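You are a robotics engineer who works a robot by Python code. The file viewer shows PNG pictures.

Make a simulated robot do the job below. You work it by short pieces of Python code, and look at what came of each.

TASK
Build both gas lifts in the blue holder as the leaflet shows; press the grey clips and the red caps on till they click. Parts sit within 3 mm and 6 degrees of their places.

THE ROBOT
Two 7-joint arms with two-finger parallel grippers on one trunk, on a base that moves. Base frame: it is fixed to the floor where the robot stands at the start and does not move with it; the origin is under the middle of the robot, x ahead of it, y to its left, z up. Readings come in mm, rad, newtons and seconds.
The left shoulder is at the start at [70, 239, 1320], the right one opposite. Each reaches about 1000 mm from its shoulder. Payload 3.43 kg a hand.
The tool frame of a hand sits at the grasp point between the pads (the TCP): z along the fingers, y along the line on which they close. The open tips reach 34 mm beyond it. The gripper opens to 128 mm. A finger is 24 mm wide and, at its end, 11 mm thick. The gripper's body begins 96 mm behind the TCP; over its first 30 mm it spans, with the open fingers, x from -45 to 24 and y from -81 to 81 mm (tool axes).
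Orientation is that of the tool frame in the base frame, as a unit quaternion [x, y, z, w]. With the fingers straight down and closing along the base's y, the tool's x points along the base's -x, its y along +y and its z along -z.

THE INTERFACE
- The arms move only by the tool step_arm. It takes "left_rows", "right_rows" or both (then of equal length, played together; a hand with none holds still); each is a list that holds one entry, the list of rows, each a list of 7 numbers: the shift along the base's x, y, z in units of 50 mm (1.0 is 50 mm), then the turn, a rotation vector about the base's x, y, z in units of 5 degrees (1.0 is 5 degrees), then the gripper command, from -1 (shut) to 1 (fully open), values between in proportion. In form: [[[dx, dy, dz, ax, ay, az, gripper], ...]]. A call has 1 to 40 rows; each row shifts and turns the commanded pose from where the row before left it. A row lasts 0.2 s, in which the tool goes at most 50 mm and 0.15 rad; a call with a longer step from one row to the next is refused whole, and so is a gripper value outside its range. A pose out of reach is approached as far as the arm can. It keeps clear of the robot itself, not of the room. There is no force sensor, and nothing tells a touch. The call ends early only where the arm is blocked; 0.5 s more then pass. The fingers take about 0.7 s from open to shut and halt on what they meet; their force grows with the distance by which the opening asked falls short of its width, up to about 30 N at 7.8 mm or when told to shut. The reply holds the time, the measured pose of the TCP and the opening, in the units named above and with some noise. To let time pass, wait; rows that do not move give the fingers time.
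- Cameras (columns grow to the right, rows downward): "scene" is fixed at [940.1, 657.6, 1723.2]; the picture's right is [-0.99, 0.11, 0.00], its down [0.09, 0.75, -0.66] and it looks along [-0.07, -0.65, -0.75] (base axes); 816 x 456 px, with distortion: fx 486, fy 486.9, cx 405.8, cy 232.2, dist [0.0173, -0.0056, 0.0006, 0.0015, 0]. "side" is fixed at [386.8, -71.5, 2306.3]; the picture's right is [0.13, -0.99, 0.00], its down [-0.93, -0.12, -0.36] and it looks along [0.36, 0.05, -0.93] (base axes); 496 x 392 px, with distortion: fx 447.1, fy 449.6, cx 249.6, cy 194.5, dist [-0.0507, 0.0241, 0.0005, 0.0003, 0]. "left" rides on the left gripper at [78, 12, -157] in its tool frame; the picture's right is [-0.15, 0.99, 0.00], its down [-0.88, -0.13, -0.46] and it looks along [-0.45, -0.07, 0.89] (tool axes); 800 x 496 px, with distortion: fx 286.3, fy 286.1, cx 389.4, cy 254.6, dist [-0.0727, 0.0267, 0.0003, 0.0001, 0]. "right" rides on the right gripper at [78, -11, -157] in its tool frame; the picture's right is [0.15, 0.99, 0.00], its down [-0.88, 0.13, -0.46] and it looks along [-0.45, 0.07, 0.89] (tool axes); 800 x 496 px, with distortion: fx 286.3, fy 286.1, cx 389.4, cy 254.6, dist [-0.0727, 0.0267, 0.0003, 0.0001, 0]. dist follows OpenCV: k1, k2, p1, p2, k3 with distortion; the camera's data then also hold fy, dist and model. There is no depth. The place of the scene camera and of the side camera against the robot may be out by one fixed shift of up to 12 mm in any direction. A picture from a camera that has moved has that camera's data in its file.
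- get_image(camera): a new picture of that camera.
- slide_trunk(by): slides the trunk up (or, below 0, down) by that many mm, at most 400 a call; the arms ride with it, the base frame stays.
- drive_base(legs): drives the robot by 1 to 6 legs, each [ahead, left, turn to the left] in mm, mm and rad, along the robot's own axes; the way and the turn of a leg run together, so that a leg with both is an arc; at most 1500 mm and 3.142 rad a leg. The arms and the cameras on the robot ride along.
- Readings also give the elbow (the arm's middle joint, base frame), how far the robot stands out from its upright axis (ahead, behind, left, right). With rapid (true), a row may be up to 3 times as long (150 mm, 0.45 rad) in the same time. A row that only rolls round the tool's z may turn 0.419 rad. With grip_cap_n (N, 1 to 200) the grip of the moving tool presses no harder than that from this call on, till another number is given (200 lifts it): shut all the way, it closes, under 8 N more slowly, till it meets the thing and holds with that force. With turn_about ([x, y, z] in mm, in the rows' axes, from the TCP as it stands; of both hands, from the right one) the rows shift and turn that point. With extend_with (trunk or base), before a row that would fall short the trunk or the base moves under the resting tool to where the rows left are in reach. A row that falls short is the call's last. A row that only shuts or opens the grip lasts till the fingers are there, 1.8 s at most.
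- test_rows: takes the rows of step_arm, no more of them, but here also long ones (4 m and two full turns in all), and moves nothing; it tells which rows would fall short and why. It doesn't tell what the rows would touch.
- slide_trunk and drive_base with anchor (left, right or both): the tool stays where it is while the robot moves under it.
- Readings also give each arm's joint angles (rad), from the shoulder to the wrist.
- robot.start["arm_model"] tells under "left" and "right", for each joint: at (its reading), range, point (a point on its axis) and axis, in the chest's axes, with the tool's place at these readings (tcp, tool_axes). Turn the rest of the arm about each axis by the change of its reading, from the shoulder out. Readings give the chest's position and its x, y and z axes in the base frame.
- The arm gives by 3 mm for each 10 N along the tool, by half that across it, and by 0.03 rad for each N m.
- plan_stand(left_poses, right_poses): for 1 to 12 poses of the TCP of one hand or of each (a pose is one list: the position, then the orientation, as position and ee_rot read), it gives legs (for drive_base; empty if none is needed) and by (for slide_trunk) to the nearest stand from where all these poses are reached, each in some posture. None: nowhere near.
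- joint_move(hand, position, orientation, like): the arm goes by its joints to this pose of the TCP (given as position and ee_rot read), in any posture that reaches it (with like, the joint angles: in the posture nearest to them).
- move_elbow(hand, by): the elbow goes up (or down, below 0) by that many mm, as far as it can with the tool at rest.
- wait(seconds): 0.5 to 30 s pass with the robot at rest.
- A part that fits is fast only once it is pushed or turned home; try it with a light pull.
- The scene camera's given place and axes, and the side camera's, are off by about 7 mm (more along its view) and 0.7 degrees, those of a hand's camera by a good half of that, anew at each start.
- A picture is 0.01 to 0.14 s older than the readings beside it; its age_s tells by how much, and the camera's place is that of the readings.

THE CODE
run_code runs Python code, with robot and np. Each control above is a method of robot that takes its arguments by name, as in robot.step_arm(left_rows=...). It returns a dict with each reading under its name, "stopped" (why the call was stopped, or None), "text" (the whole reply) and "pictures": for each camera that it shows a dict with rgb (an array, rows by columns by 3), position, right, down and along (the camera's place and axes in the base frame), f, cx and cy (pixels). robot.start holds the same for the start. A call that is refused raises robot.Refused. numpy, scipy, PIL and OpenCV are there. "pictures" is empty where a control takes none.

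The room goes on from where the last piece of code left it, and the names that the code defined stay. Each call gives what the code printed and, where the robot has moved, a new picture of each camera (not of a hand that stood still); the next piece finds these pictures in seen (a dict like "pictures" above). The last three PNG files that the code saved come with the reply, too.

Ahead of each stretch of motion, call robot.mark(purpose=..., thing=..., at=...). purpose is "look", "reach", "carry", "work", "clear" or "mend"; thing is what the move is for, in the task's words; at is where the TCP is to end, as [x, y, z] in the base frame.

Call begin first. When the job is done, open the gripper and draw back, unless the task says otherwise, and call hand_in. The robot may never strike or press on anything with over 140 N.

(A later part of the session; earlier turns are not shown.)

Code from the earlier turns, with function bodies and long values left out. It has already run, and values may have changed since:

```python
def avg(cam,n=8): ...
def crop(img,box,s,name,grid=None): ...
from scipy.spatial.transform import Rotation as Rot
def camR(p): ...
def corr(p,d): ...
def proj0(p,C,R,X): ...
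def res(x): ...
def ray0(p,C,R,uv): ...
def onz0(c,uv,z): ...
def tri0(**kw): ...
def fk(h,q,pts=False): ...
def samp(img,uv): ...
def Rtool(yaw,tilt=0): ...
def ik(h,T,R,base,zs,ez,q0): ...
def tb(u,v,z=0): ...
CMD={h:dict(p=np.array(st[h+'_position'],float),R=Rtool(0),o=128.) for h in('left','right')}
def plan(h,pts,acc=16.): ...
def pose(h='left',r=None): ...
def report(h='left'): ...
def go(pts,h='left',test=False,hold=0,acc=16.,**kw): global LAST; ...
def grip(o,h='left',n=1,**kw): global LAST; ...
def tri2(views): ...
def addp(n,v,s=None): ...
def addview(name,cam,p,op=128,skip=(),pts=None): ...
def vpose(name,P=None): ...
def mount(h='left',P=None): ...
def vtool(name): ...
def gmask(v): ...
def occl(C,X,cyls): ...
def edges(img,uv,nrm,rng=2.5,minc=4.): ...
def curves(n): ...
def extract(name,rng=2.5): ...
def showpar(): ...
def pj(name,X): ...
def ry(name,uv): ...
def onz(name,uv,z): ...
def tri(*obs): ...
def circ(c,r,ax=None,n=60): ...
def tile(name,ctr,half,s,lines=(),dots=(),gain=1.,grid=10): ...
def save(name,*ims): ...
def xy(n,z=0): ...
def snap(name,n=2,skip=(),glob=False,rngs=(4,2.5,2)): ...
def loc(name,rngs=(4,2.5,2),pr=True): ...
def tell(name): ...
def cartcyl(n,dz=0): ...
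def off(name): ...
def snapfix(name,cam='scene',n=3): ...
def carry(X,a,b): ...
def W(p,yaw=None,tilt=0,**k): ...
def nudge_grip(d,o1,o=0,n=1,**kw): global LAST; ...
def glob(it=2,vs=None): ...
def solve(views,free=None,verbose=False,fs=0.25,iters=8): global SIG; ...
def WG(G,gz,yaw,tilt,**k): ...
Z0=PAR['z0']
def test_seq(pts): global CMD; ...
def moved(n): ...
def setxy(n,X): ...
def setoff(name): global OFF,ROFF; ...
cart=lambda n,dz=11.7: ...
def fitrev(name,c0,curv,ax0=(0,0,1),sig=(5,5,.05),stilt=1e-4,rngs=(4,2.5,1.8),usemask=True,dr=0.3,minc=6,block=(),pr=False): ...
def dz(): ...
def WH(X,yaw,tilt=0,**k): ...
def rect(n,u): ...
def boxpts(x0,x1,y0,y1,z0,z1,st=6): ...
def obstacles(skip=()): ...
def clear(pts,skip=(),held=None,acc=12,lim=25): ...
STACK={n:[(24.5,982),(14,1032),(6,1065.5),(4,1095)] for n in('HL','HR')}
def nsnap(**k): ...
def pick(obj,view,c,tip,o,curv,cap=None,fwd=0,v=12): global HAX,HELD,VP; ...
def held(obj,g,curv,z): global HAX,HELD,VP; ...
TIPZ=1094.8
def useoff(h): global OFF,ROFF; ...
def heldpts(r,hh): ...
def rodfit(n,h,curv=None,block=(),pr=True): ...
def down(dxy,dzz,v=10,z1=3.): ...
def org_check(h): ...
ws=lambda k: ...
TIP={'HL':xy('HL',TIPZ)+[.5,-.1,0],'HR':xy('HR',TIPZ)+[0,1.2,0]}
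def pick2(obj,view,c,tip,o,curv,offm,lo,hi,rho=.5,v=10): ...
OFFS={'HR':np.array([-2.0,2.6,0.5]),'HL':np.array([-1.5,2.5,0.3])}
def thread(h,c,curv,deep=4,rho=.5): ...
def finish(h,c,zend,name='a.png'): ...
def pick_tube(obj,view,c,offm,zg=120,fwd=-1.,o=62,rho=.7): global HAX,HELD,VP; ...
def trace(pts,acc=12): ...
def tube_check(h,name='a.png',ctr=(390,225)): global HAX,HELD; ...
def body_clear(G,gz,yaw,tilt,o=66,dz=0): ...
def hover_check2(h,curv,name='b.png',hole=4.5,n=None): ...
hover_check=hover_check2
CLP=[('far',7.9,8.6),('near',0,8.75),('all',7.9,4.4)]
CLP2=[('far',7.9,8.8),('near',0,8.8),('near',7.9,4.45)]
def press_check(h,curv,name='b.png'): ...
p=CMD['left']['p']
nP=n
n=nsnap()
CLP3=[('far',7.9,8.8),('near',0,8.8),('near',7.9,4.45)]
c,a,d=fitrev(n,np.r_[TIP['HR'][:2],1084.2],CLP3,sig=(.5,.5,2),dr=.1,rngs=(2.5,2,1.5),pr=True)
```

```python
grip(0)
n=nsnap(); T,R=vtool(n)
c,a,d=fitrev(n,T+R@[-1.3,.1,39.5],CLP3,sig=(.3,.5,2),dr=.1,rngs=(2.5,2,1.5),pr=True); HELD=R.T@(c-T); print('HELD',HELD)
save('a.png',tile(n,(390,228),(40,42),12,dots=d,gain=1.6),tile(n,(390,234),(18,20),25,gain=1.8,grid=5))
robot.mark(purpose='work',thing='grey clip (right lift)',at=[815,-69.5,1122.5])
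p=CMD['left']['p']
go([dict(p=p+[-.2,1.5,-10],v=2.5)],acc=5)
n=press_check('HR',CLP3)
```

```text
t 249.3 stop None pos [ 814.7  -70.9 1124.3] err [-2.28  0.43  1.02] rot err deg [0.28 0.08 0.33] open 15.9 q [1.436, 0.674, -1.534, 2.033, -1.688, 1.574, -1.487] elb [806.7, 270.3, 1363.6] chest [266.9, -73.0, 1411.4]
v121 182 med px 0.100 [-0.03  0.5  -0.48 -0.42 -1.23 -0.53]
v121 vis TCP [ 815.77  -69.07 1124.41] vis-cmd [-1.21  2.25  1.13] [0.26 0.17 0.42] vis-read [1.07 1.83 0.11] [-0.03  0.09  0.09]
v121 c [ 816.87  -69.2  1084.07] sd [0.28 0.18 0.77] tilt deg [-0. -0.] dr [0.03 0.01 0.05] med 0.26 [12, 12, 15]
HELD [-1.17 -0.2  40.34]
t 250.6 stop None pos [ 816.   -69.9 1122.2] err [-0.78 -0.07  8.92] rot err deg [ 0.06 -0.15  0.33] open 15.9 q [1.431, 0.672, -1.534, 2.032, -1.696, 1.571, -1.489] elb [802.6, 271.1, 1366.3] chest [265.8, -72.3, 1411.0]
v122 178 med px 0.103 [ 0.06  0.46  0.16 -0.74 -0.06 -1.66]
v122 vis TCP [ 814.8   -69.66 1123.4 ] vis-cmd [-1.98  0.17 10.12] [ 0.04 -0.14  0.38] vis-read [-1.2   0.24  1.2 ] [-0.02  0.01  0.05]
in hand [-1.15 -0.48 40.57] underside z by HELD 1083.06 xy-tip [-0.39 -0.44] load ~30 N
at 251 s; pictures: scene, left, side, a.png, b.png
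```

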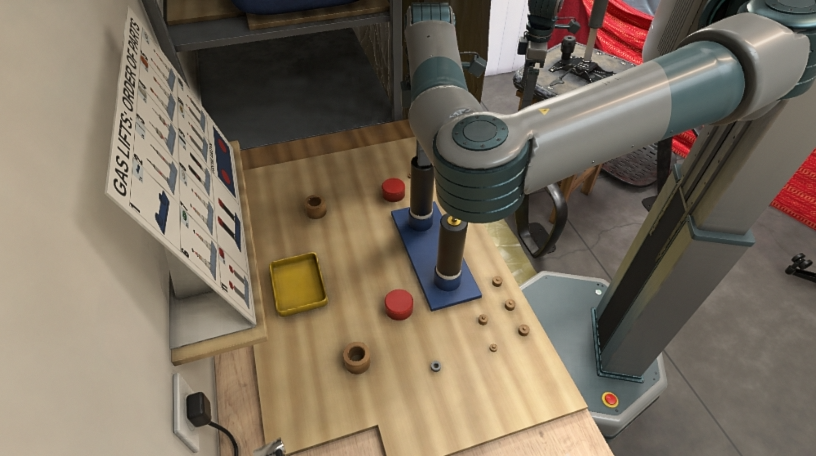

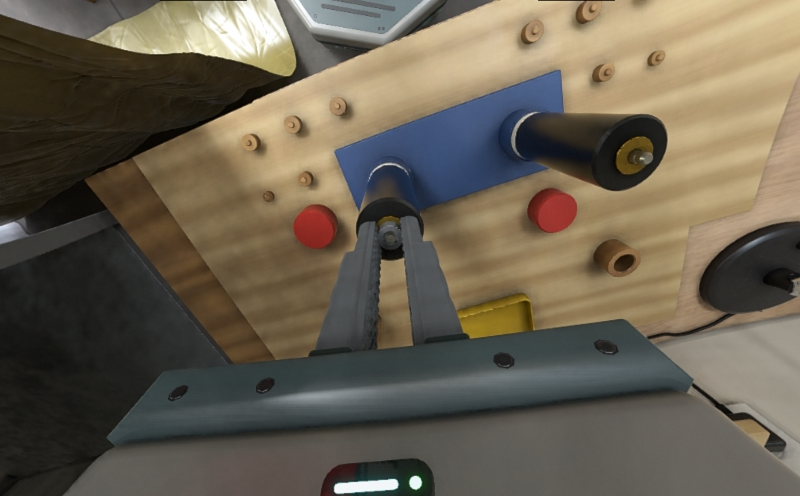

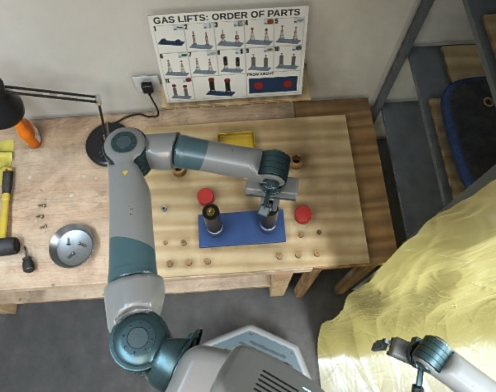

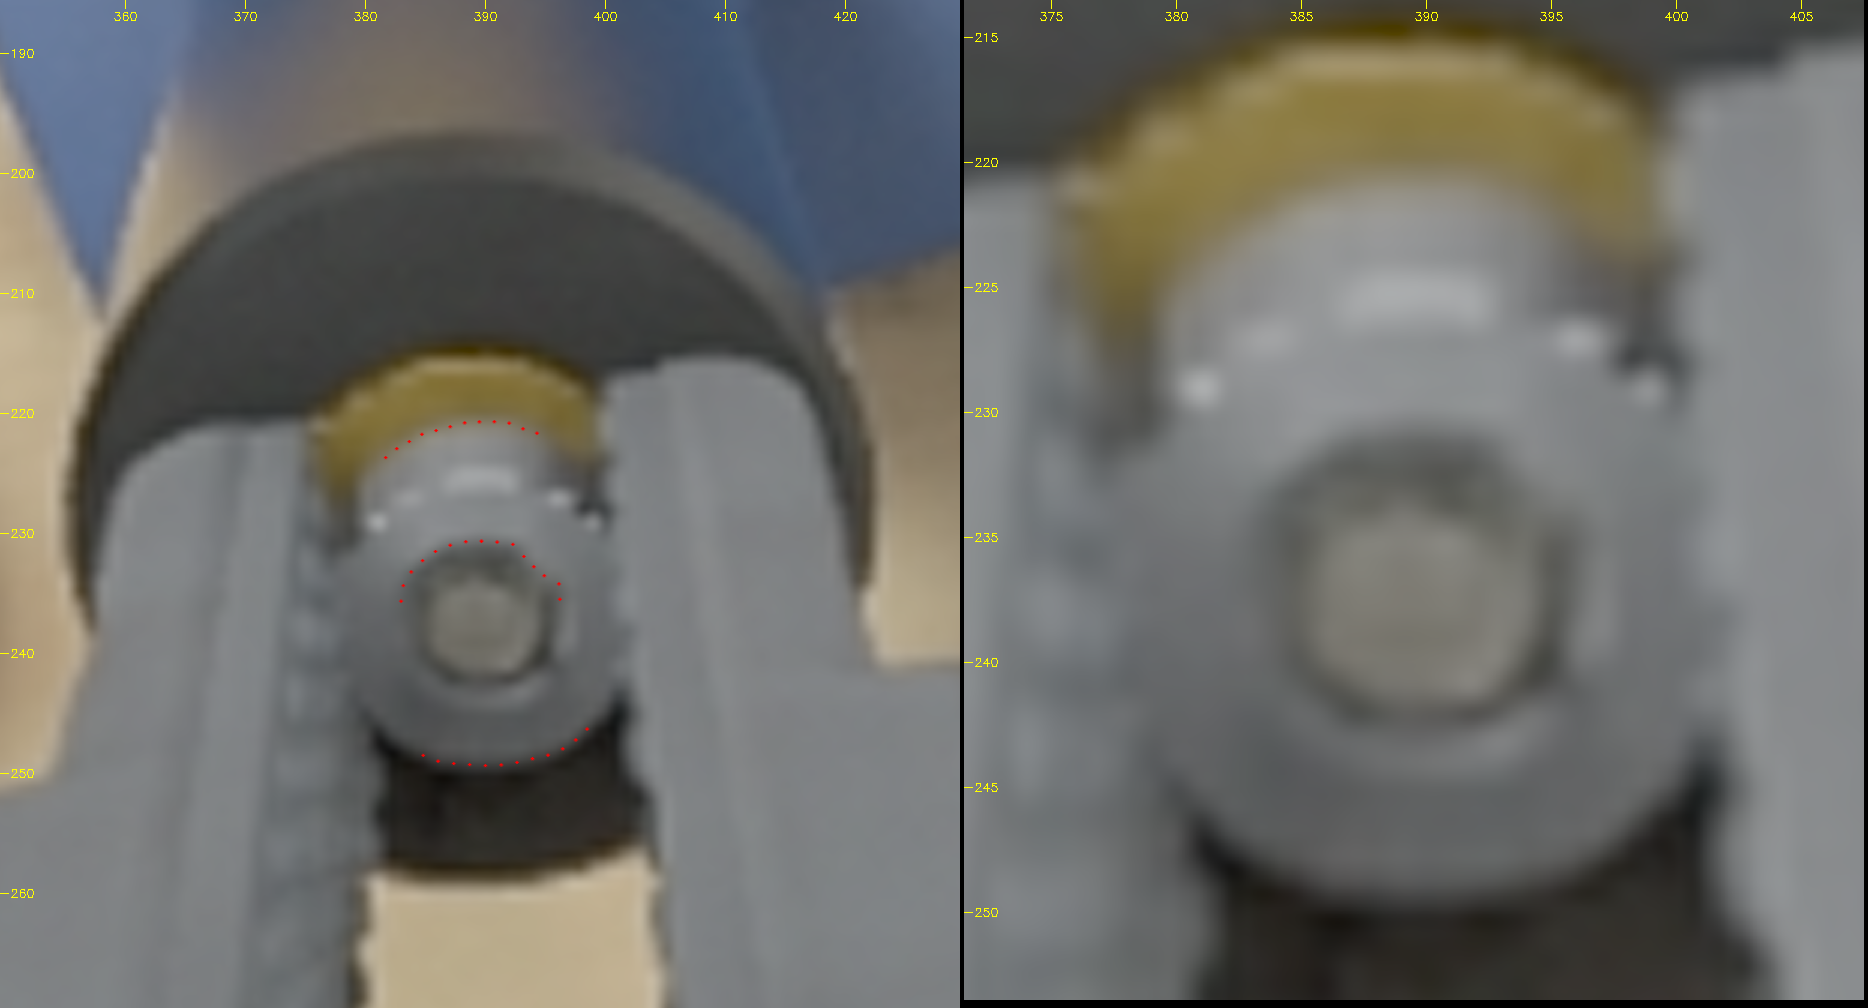

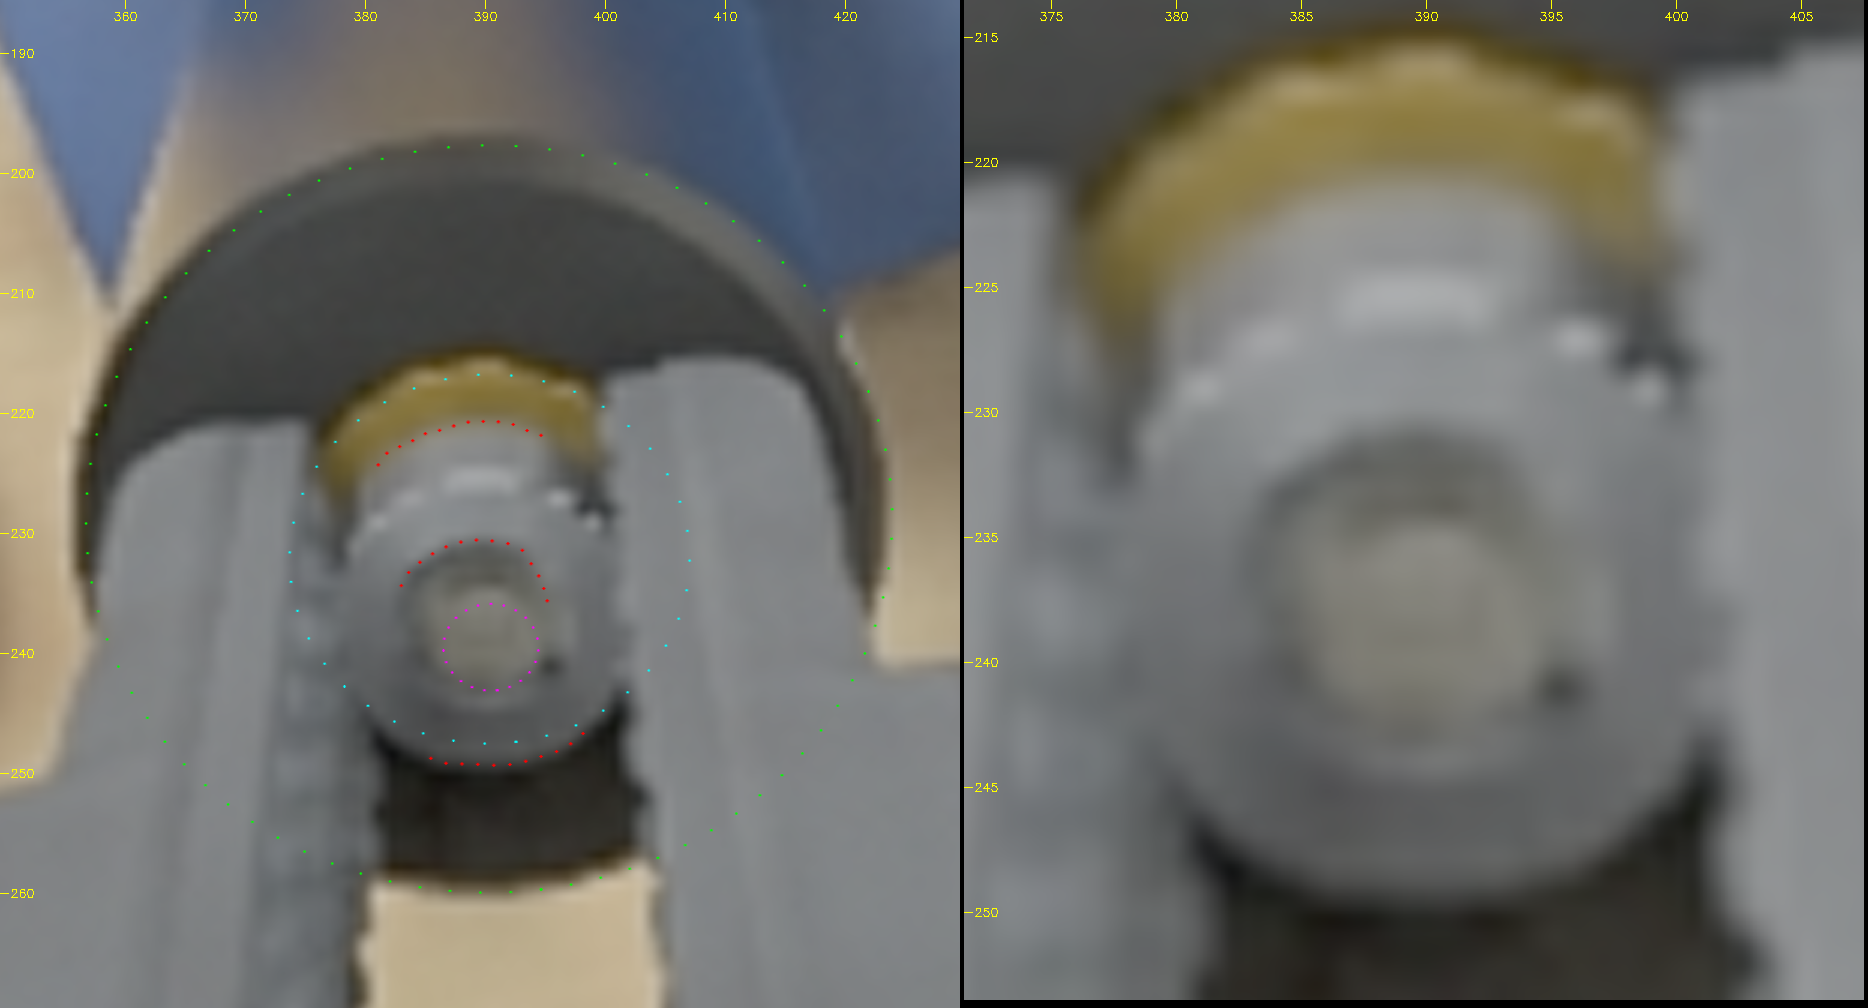

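```python
p=CMD['left']['p']; nP=n
go([dict(p=p+[.1,-1.7,9],v=5,r=1),dict(p=p+[.1,-1.7,13.5],v=3)],acc=5)
n=press_check('HR',CLP3)
save('a.png',tile(nP,(390,210),(45,60),8,gain=1.6),tile(n,(390,210),(45,60),8,gain=1.6))
```

```text
t 252.1 stop None pos [ 813.8  -70.5 1125.3] err [-3.08  1.03 -1.48] rot err deg [0.17 0.2  0.33] open 15.9 q [1.436, 0.672, -1.531, 2.037, -1.686, 1.578, -1.484] elb [803.2, 268.5, 1366.1] chest [267.5, -71.7, 1411.1]
v123 177 med px 0.110 [ 0.3   0.27  0.49 -0.3  -0.41 -0.44]
v123 vis TCP [ 814.51  -69.37 1125.94] vis-cmd [-2.37  2.16 -0.84] [0.18 0.11 0.37] vis-read [0.71 1.13 0.64] [ 0.01 -0.08  0.04]
in hand [-1.15 -0.54 40.28] underside z by HELD 1085.60 xy-tip [-0.86 -0.05] load ~-6 N
at 252 s; pictures: scene, side, b.png, a.png
```

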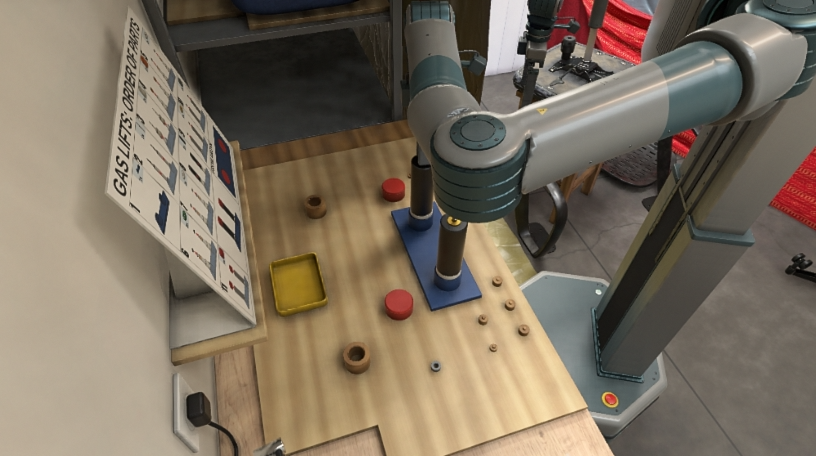

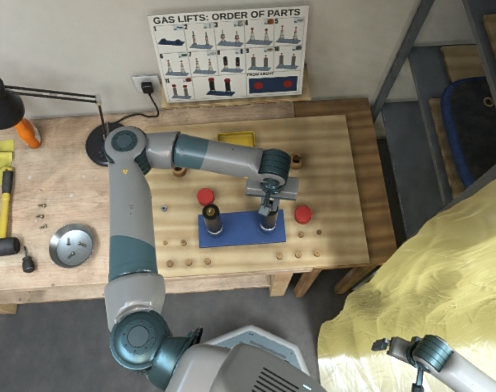

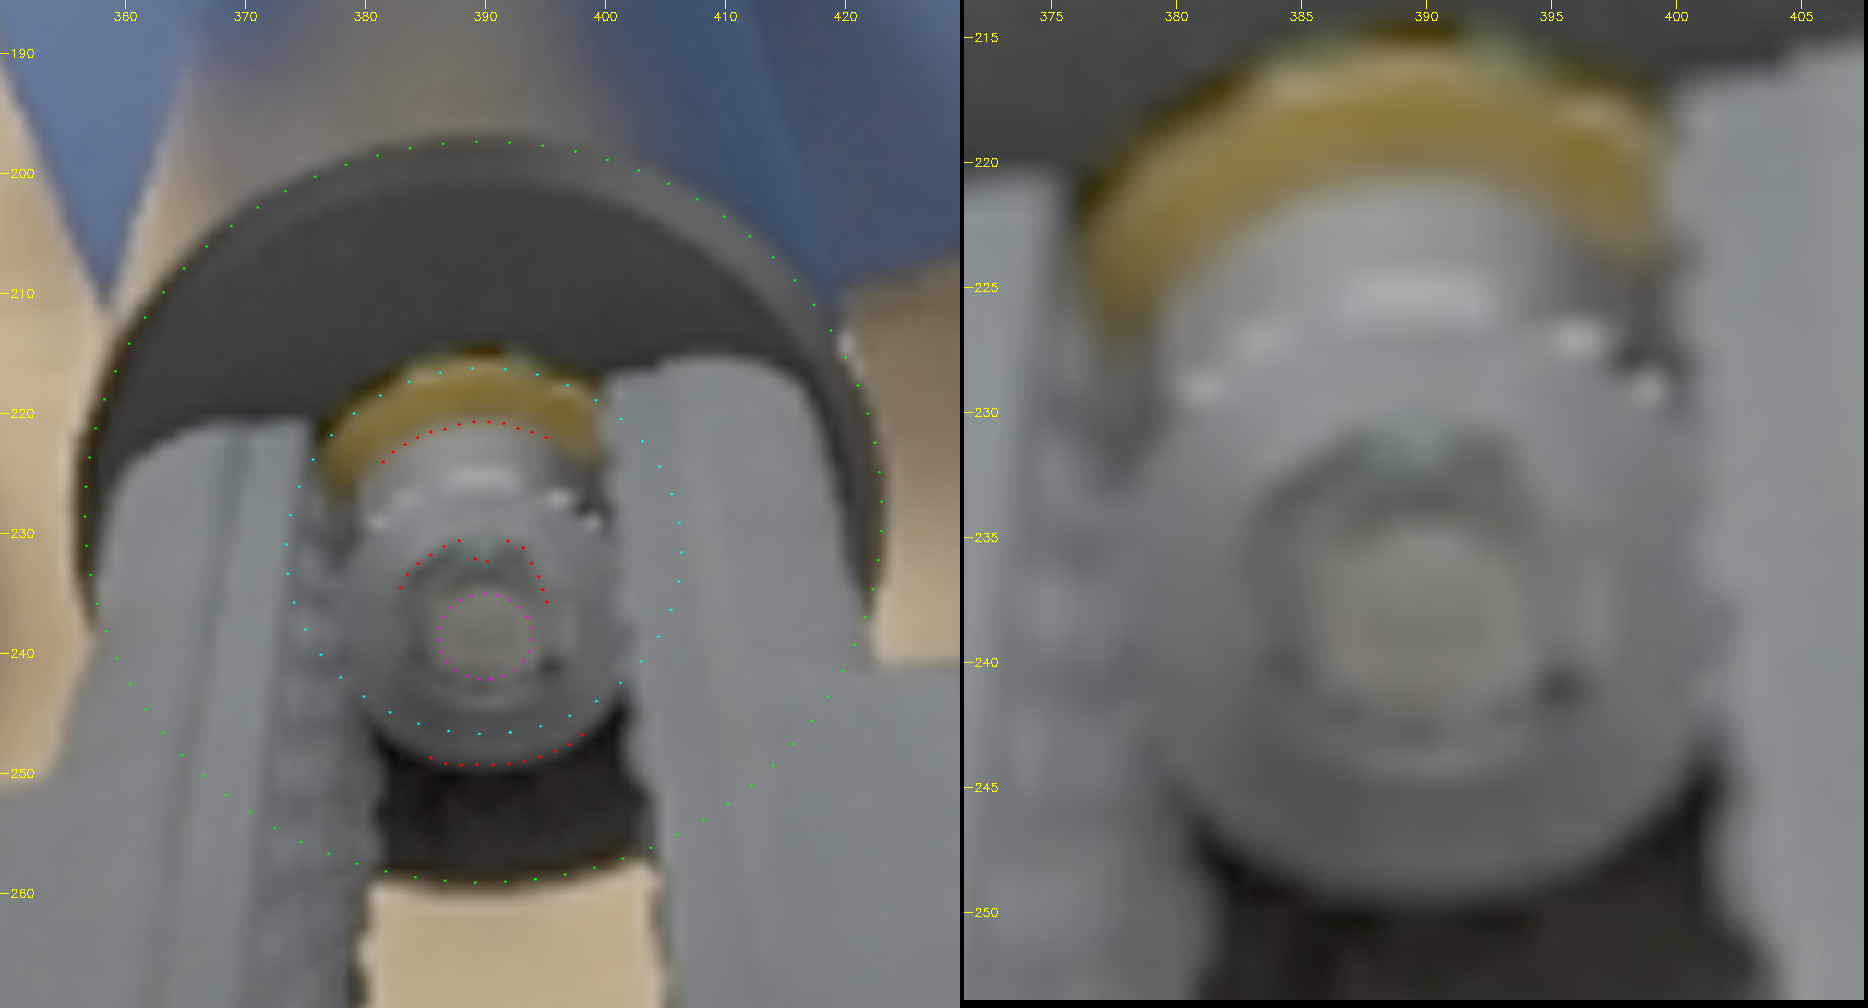

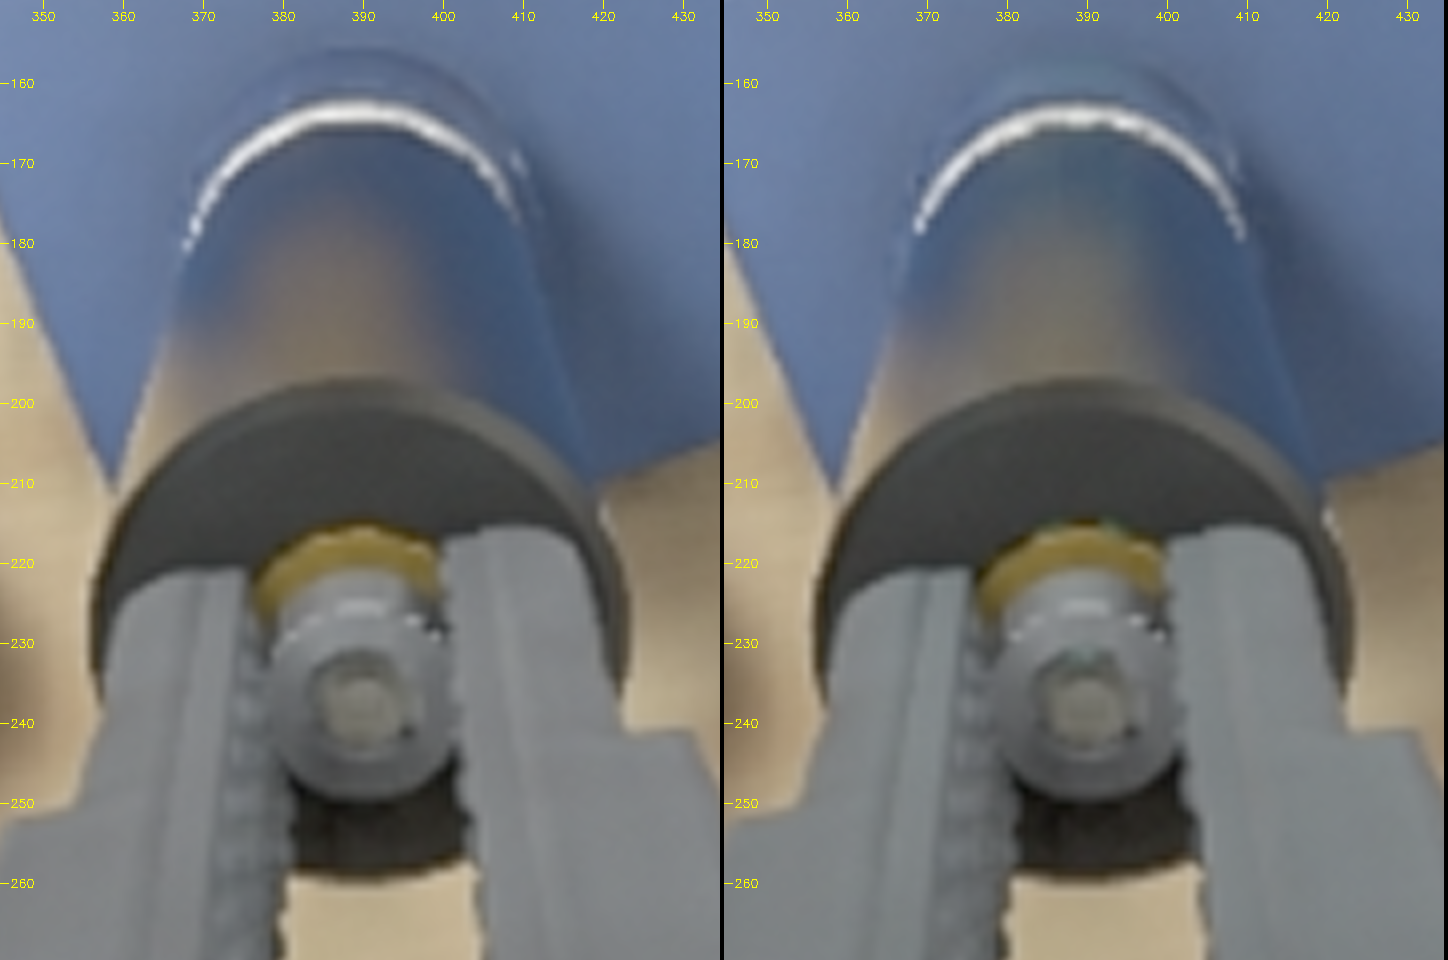

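```python
def rim_in_hand(v):
    T,R=vtool(v); x=T+R@[-1.5,0,43]
    c,_,d=fitrev(v,x,[('near',-1.8,24.6,0,60),('far',-1,24.6,150,180)],sig=(3,3,.01),dr=.3,rngs=(3,2,1.5))
    uv=d[abs(d[:,0]-390)<6]; return uv[uv[:,1]<225,1].mean().round(2),uv[uv[:,1]>225,1].mean().round(2)
for v in('v118','v119','v121','v122','v123'): print(v,'TCP z',vtool(v)[0][2].round(2),'rim rows',rim_in_hand(v))
```

```text
v118 TCP z 1120.77 rim rows (np.float64(199.59), np.float64(262.44))
v119 TCP z 1124.45 rim rows (np.float64(197.54), np.float64(260.12))
v121 TCP z 1124.41 rim rows (np.float64(196.58), np.float64(259.22))
v122 TCP z 1123.4 rim rows (np.float64(196.76), np.float64(259.99))
v123 TCP z 1125.94 rim rows (np.float64(196.75), np.float64(260.04))
at 252 s; pictures: none, as the robot has not moved
```

```python
p=CMD['left']['p']
go([dict(p=p+[.5,.1,-5],v=3)],acc=5)
STACK['HR']=[(25,1080.5),(12,1083.5),(9,1092),(4,1095)]
robot.mark(purpose='clear',thing='grey clip (right lift)',at=[817,-66,1148])
grip(34)
n=nsnap(); nCR=n; print(rim_in_hand(n)); save('b.png',tile(n,(390,228),(40,42),12,[circ(TIP['HR'],2.7,n=24),circ(TIP['HR']-[0,0,12.2],12,n=40),circ(TIP['HR']-[0,0,16.2],24.6,n=80)],gain=1.6),tile(n,(390,234),(18,20),25,gain=1.8,grid=5))
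OFF=np.array([-2,1.6,-.2]); ROFF=Rot.from_rotvec(np.radians([.1,.15,.2])).as_matrix()
p=CMD['left']['p']; s=xy('cL',953)
pts=[dict(p=p+[22,0,22],v=22,r=16),W([862,100,1130],0,0,v=46,r=70),W(s+[4,-8,110],0,v=46,r=50),W(s+[0,0,30],0,v=36,r=14),W(s,0,v=16)]
clear(pts+[W(s-[0,0,23],0,v=12)],skip=('cL',),lim=35); go(pts+[W(s-[0,0,23],0,v=12)],acc=12,test=True); print(trace(pts).round(0))
```

```text
t 253.4 stop None pos [ 813.3  -69.9 1123.4] err [-4.08  1.53  1.62] rot err deg [0.17 0.08 0.33] open 15.9 q [1.431, 0.672, -1.532, 2.035, -1.691, 1.576, -1.485] elb [802.9, 271.4, 1363.7] chest [265.7, -72.6, 1411.3]
t 254.2 stop None pos [ 813.2  -70.2 1120.6] err [-4.18  1.23 -1.18] rot err deg [0.17 0.08 0.33] open 33.8 q [1.429, 0.67, -1.534, 2.039, -1.696, 1.574, -1.48] elb [806.8, 272.2, 1363.1] chest [265.9, -72.7, 1411.1]
v124 182 med px 0.101 [ 0.1   0.95  0.98 -0.69 -0.16 -0.57]
v124 vis TCP [ 813.4   -69.63 1121.5 ] vis-cmd [-3.98  1.8  -0.28] [0.23 0.04 0.37] vis-read [0.2  0.57 0.9 ] [ 0.06 -0.04  0.04]
(np.float64(199.63), np.float64(262.39))
18 rows; clearances {('fing', 'HR0'): (4.4, 0), ('fing', 'HR1'): (5.1, 0), ('fing', 'HR2'): (5.9, 1), ('fing', 'HR3'): (7.3, 2)}
18 every row is in reach
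[[ 820.  -70. 1126.]
 [ 832.  -69. 1138.]
 [ 841.  -48. 1142.]
 [ 846.  -13. 1139.]
 [ 852.   30. 1136.]
 [ 856.   74. 1130.]
 [ 857.  117. 1120.]
 [ 854.  159. 1107.]
 [ 848.  200. 1091.]
 [ 843.  240. 1073.]
 [ 839.  266. 1048.]
 [ 836.  275. 1016.]
 [ 835.  277.  990.]
 [ 835.  278.  974.]
 [ 835.  278.  959.]
 [ 835.  278.  953.]]
at 254 s; pictures: scene, left, side, b.png
```

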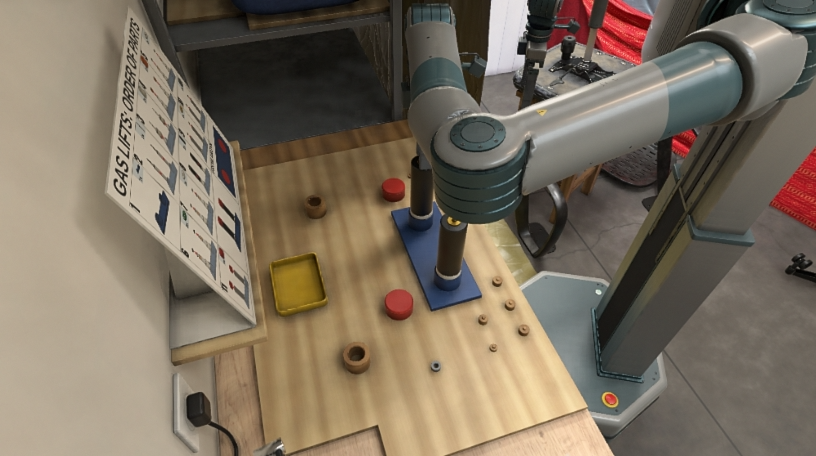

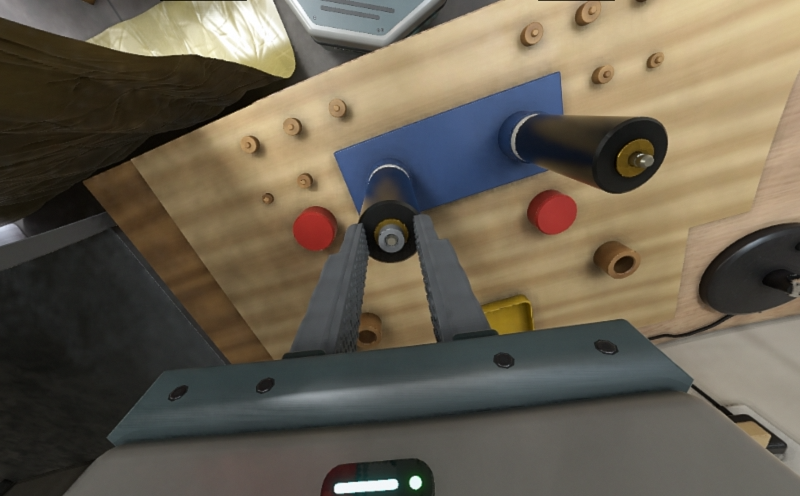

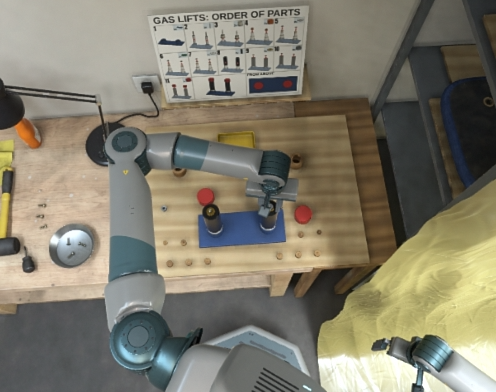

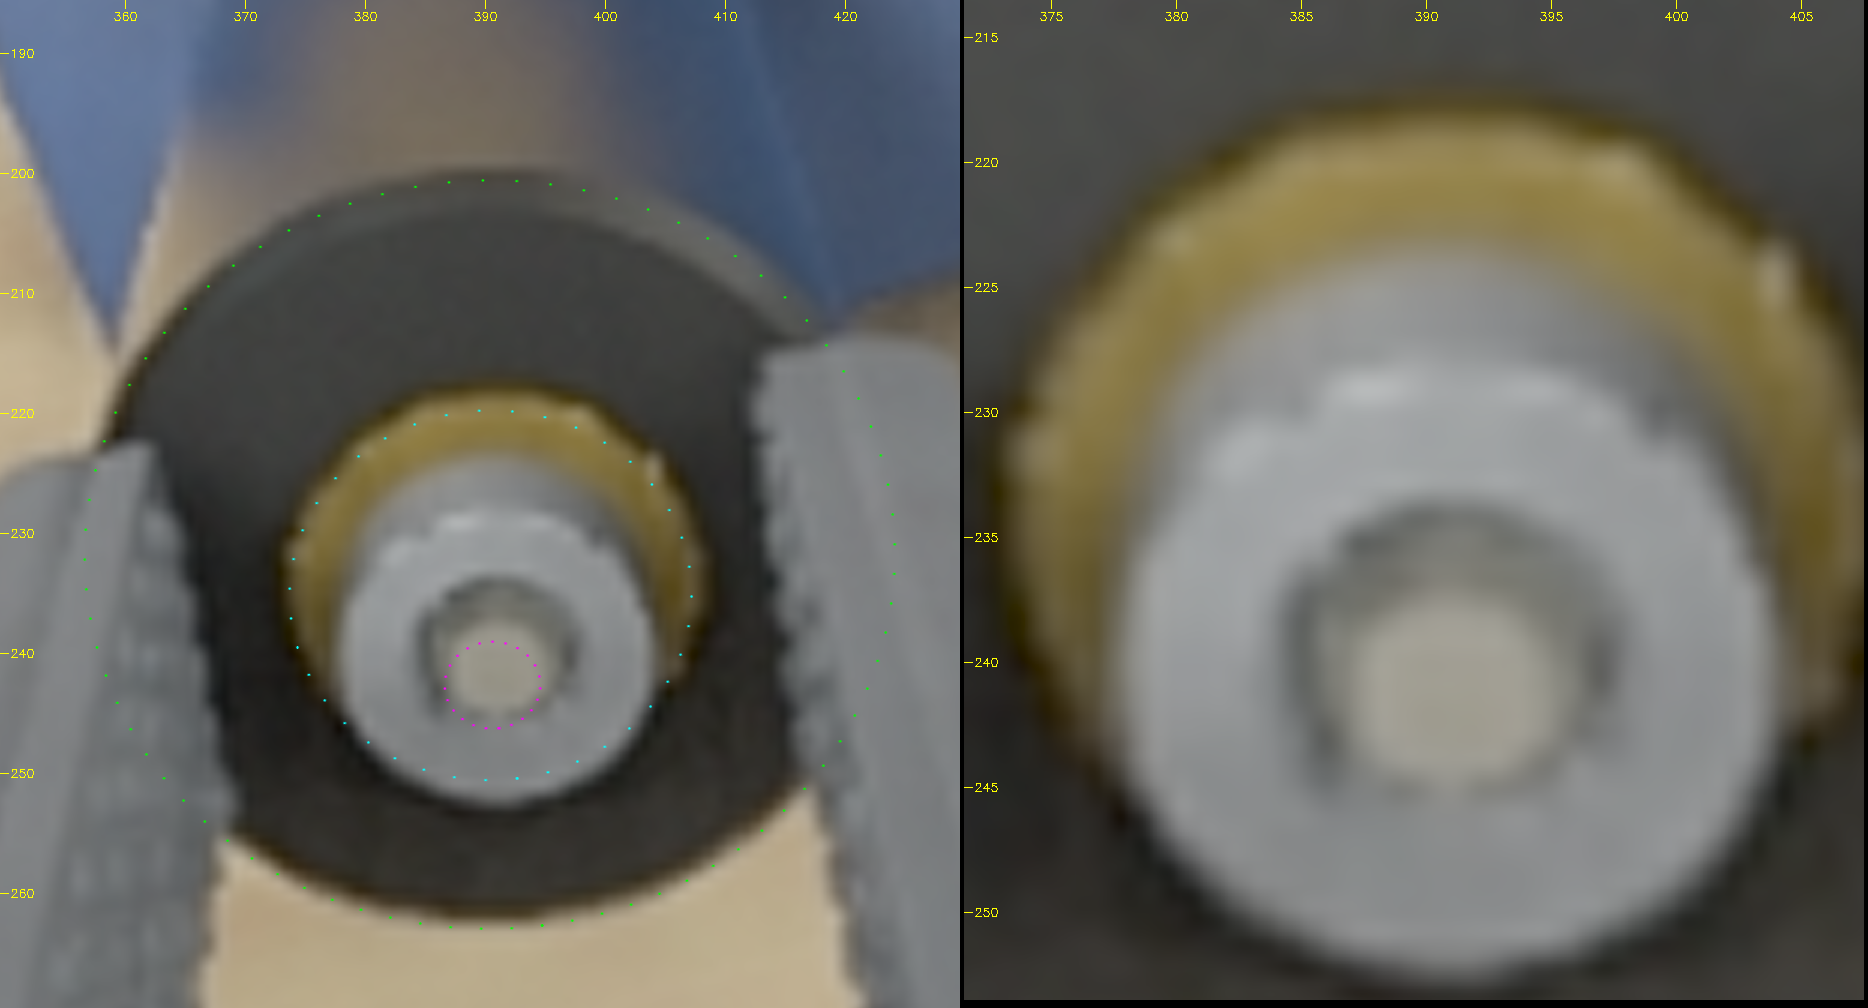

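```python
pts[0]=dict(p=p+[18,0,24],v=22,r=14)
robot.mark(purpose='reach',thing='grey clip (left lift)',at=[833.6,278.2,929.5])
go(pts,acc=12)
n=nsnap(); c,a,d=fitrev(n,xy('cL',Z0),CLP,pr=True)
save('a.png',tile(n,(390,215),(50,45),10,dots=d,gain=1.3))
```

```text
t 258.6 stop None pos [834.4 276.8 954.5] err [-2.22  0.16  1.3 ] rot err deg [0.1  0.26 0.31] open 33.8 q [1.162, 1.33, -1.709, 1.897, -1.859, 1.103, -2.21] elb [629.1, 496.4, 1351.7] chest [266.3, -72.1, 1408.8]
v125 141 med px 0.186 [ 0.98 -0.52  0.69 -0.68 -0.31  1.01]
v125 vis TCP [834.5  276.89 953.37] vis-cmd [-2.12  0.25  0.17] [0.1  0.21 0.13] vis-read [ 0.1   0.09 -1.13] [-0.   -0.05 -0.18]
v125 c [834.67 278.24 889.52] sd [0.11 0.09 0.05] tilt deg [-0. -0.] dr [ 0.23 -0.01 -0.01] med 0.17 [31, 26, 28]
at 259 s; pictures: scene, left, side, a.png
```

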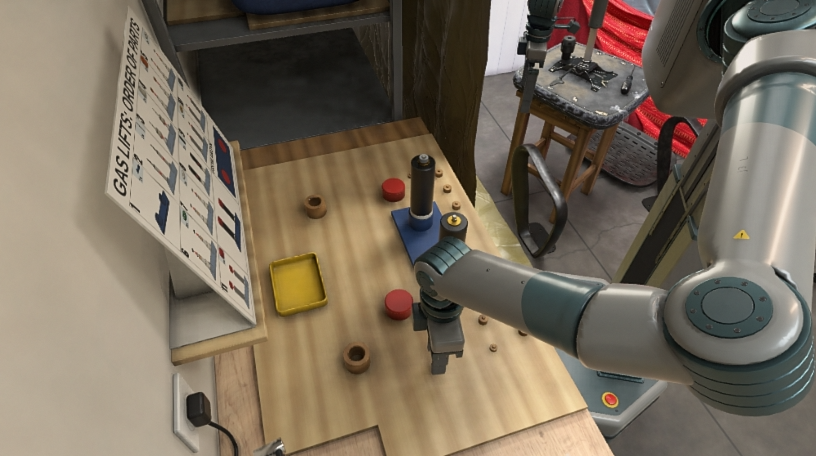

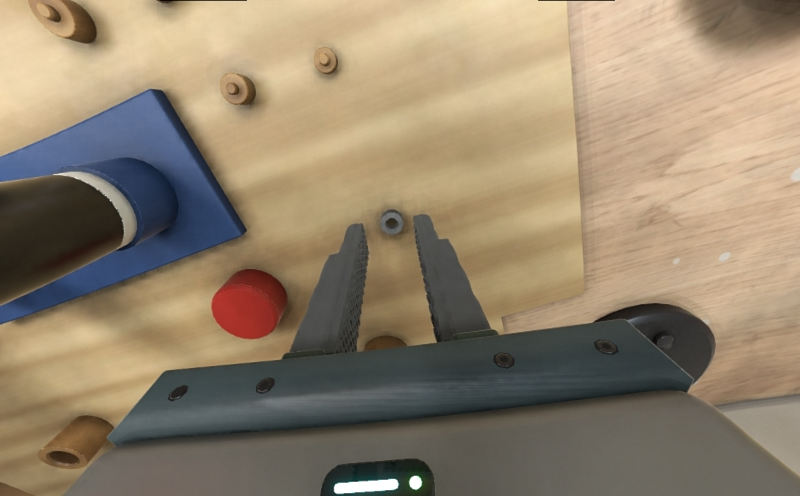

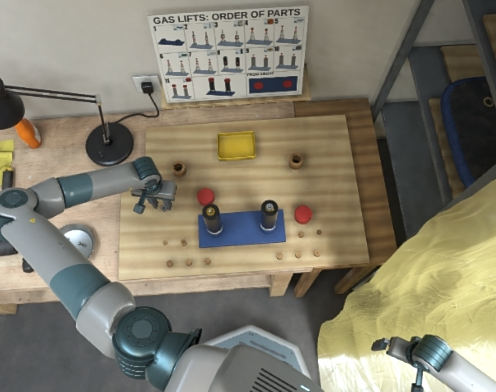

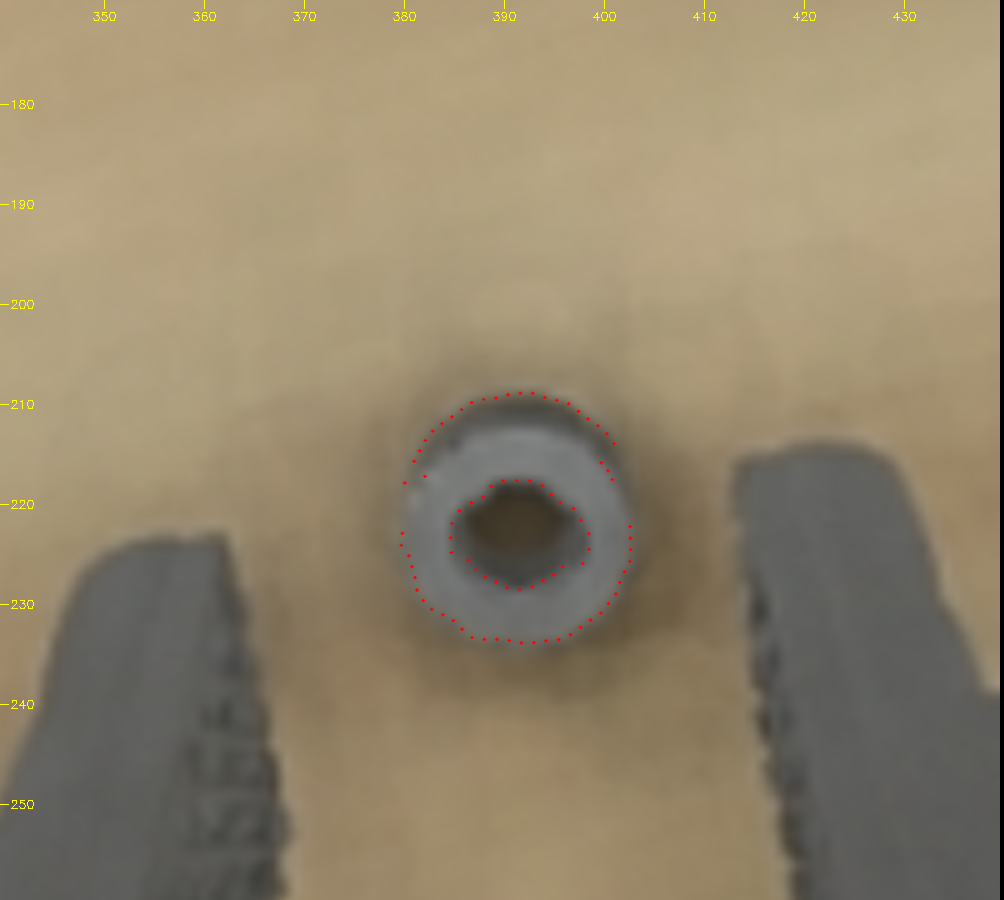

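```python
pick2('cL',n,c+[-1,0,0],5.7,28,CLP,np.array([-2,1.4,-.1]),4.3,7.2,v=10)
useoff('HL'); OFFS['HL']=OFF=np.array([-2.3,1.7,0.]); ROFF=Rot.from_rotvec(np.radians([.08,.1,.15])).as_matrix(); TIP['HL']=xy('HL',TIPZ)+[0,-.25,0]; t=TIP['HL']; p=CMD['left']['p']
pts=[dict(p=p+[0,-2,70],v=28,r=40),WH(t+[17,62,28],0,v=42,r=26),WH(t+[1,3,26],0,v=24,r=12),WH(t+[0,0,4.5],0,v=12)]
clear(pts,held=heldpts(8.8,7.9),lim=30); go(pts,acc=12,test=True)
```

```text
t 260.0 stop None pos [834.2 277.1 931.5] err [-1.53 -0.32  2.31] rot err deg [0.1  0.26 0.31] open 28.8 q [1.122, 1.306, -1.719, 1.859, -1.88, 1.058, -2.21] elb [635.7, 493.5, 1342.6] chest [266.3, -72.0, 1408.8]
v126 139 med px 0.148 [-1.06  0.28  1.65  0.91  0.53 -0.12]
v126 vis TCP [834.15 277.59 929.41] vis-cmd [-1.57  0.17  0.23] [0.14 0.18 0.11] vis-read [-0.05  0.49 -2.09] [ 0.04 -0.09 -0.2 ]
part in tool before closing [-0.57  0.58 39.89]
t 260.6 stop None pos [834.2 277.2 931.4] err [-1.53 -0.22  2.21] rot err deg [0.1  0.38 0.31] open 16.4 q [1.122, 1.306, -1.719, 1.859, -1.878, 1.058, -2.21] elb [635.7, 493.5, 1342.6] chest [266.3, -72.0, 1408.8]
v127 94 med px 0.114 [-1.07  0.58  1.29  0.24  1.35  1.31]
v127 vis TCP [834.29 277.79 929.73] vis-cmd [-1.44  0.37  0.55] [0.21 0.19 0.06] vis-read [ 0.09  0.59 -1.67] [ 0.11 -0.19 -0.25]
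v127 c [835.27 277.96 889.52] sd [0.13 0.14 0.05] tilt deg [-0. -0.] dr [ 0.28  0.11 -0.05] med 0.16 [12, 14, 31]
HELD [-1.01  0.09 40.21]
14 rows; clearances {('held', 'HL2'): (6.3, 14), ('fing', 'HL2'): (8.8, 14), ('held', 'HL1'): (16.3, 14), ('fing', 'HL1'): (19.9, 14), ('held', 'HL0'): (18.8, 14), ('fing', 'HL0'): (22.4, 14)}
14 every row is in reach
at 261 s; pictures: scene, left, side, a.png
```

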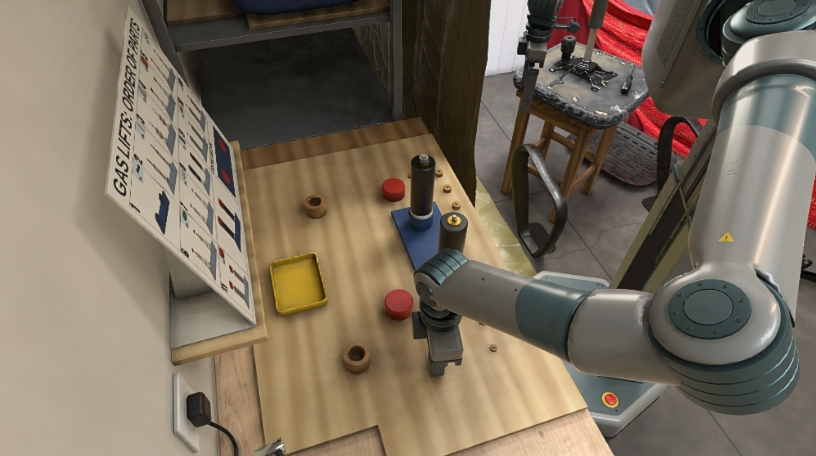

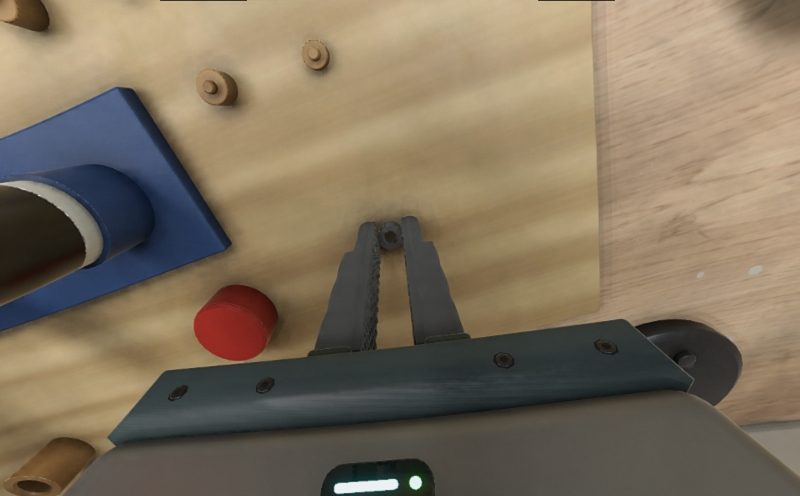

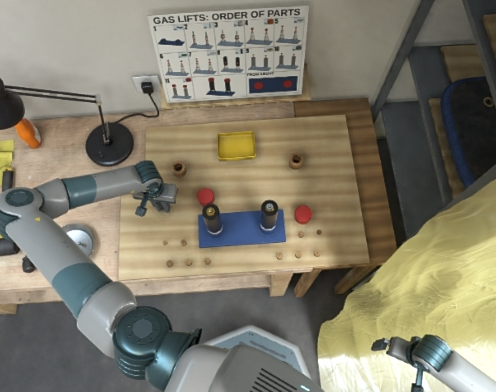

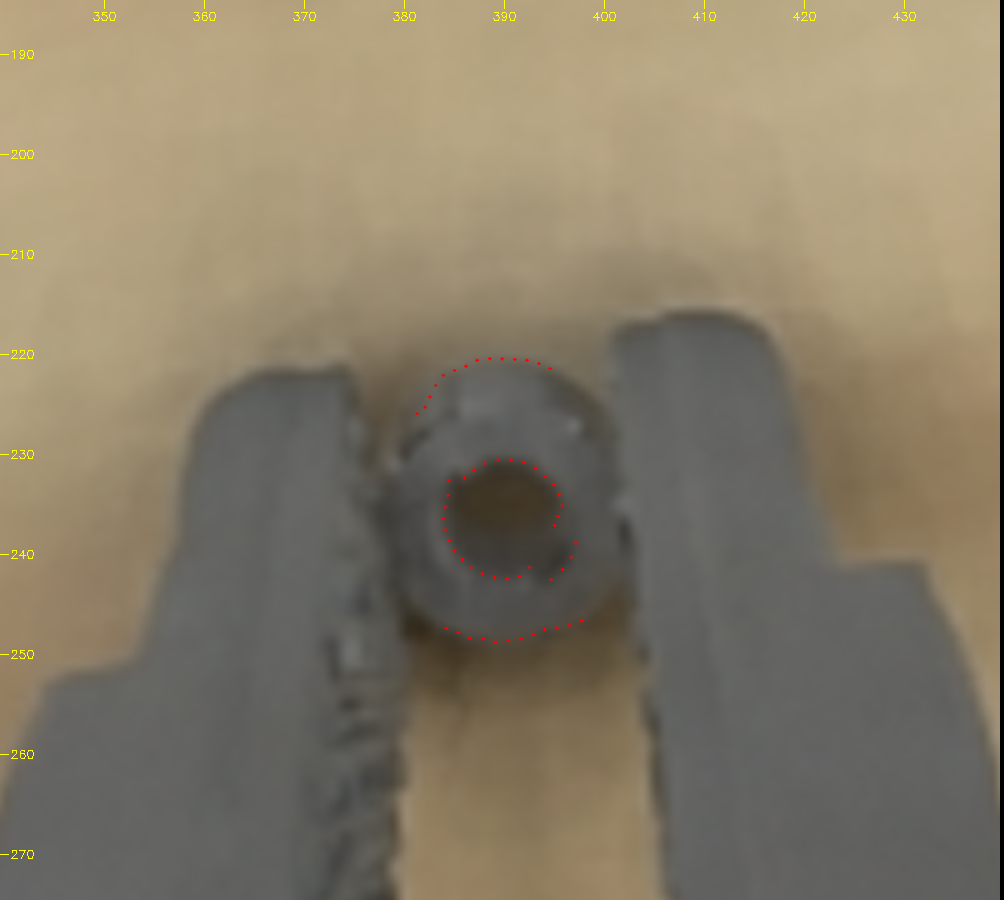

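```python
robot.mark(purpose='carry',thing='grey clip (left lift)',at=[782.2,96.4,1135])
go(pts,acc=12)
n,c=hover_check('HL',CLP3,hole=4.4)
```

```text
t 263.9 stop None pos [ 781.5   94.6 1140.6] err [-2.95 -0.07  1.09] rot err deg [-0.15  0.21  0.26] open 16.4 q [1.429, 1.101, -1.496, 2.29, -1.651, 1.569, -1.667] elb [713.2, 427.3, 1378.2] chest [266.9, -71.9, 1407.6]
v128 99 med px 0.100 [-0.43  0.43  0.62 -0.35 -0.67  0.07]
v128 vis TCP [ 781.19   94.58 1139.79] vis-cmd [-3.26 -0.09  0.28] [-0.13  0.17  0.12] vis-read [-0.31 -0.02 -0.81] [ 0.02 -0.04 -0.15]
held now [-0.93  0.13 40.21] part-socket [  -1.09   -2.15 1099.58]
part-oldtip [-1.09 -1.9   4.78] by HELD [-1.01 -1.94  4.78]
at 264 s; pictures: scene, left, side, b.png
```

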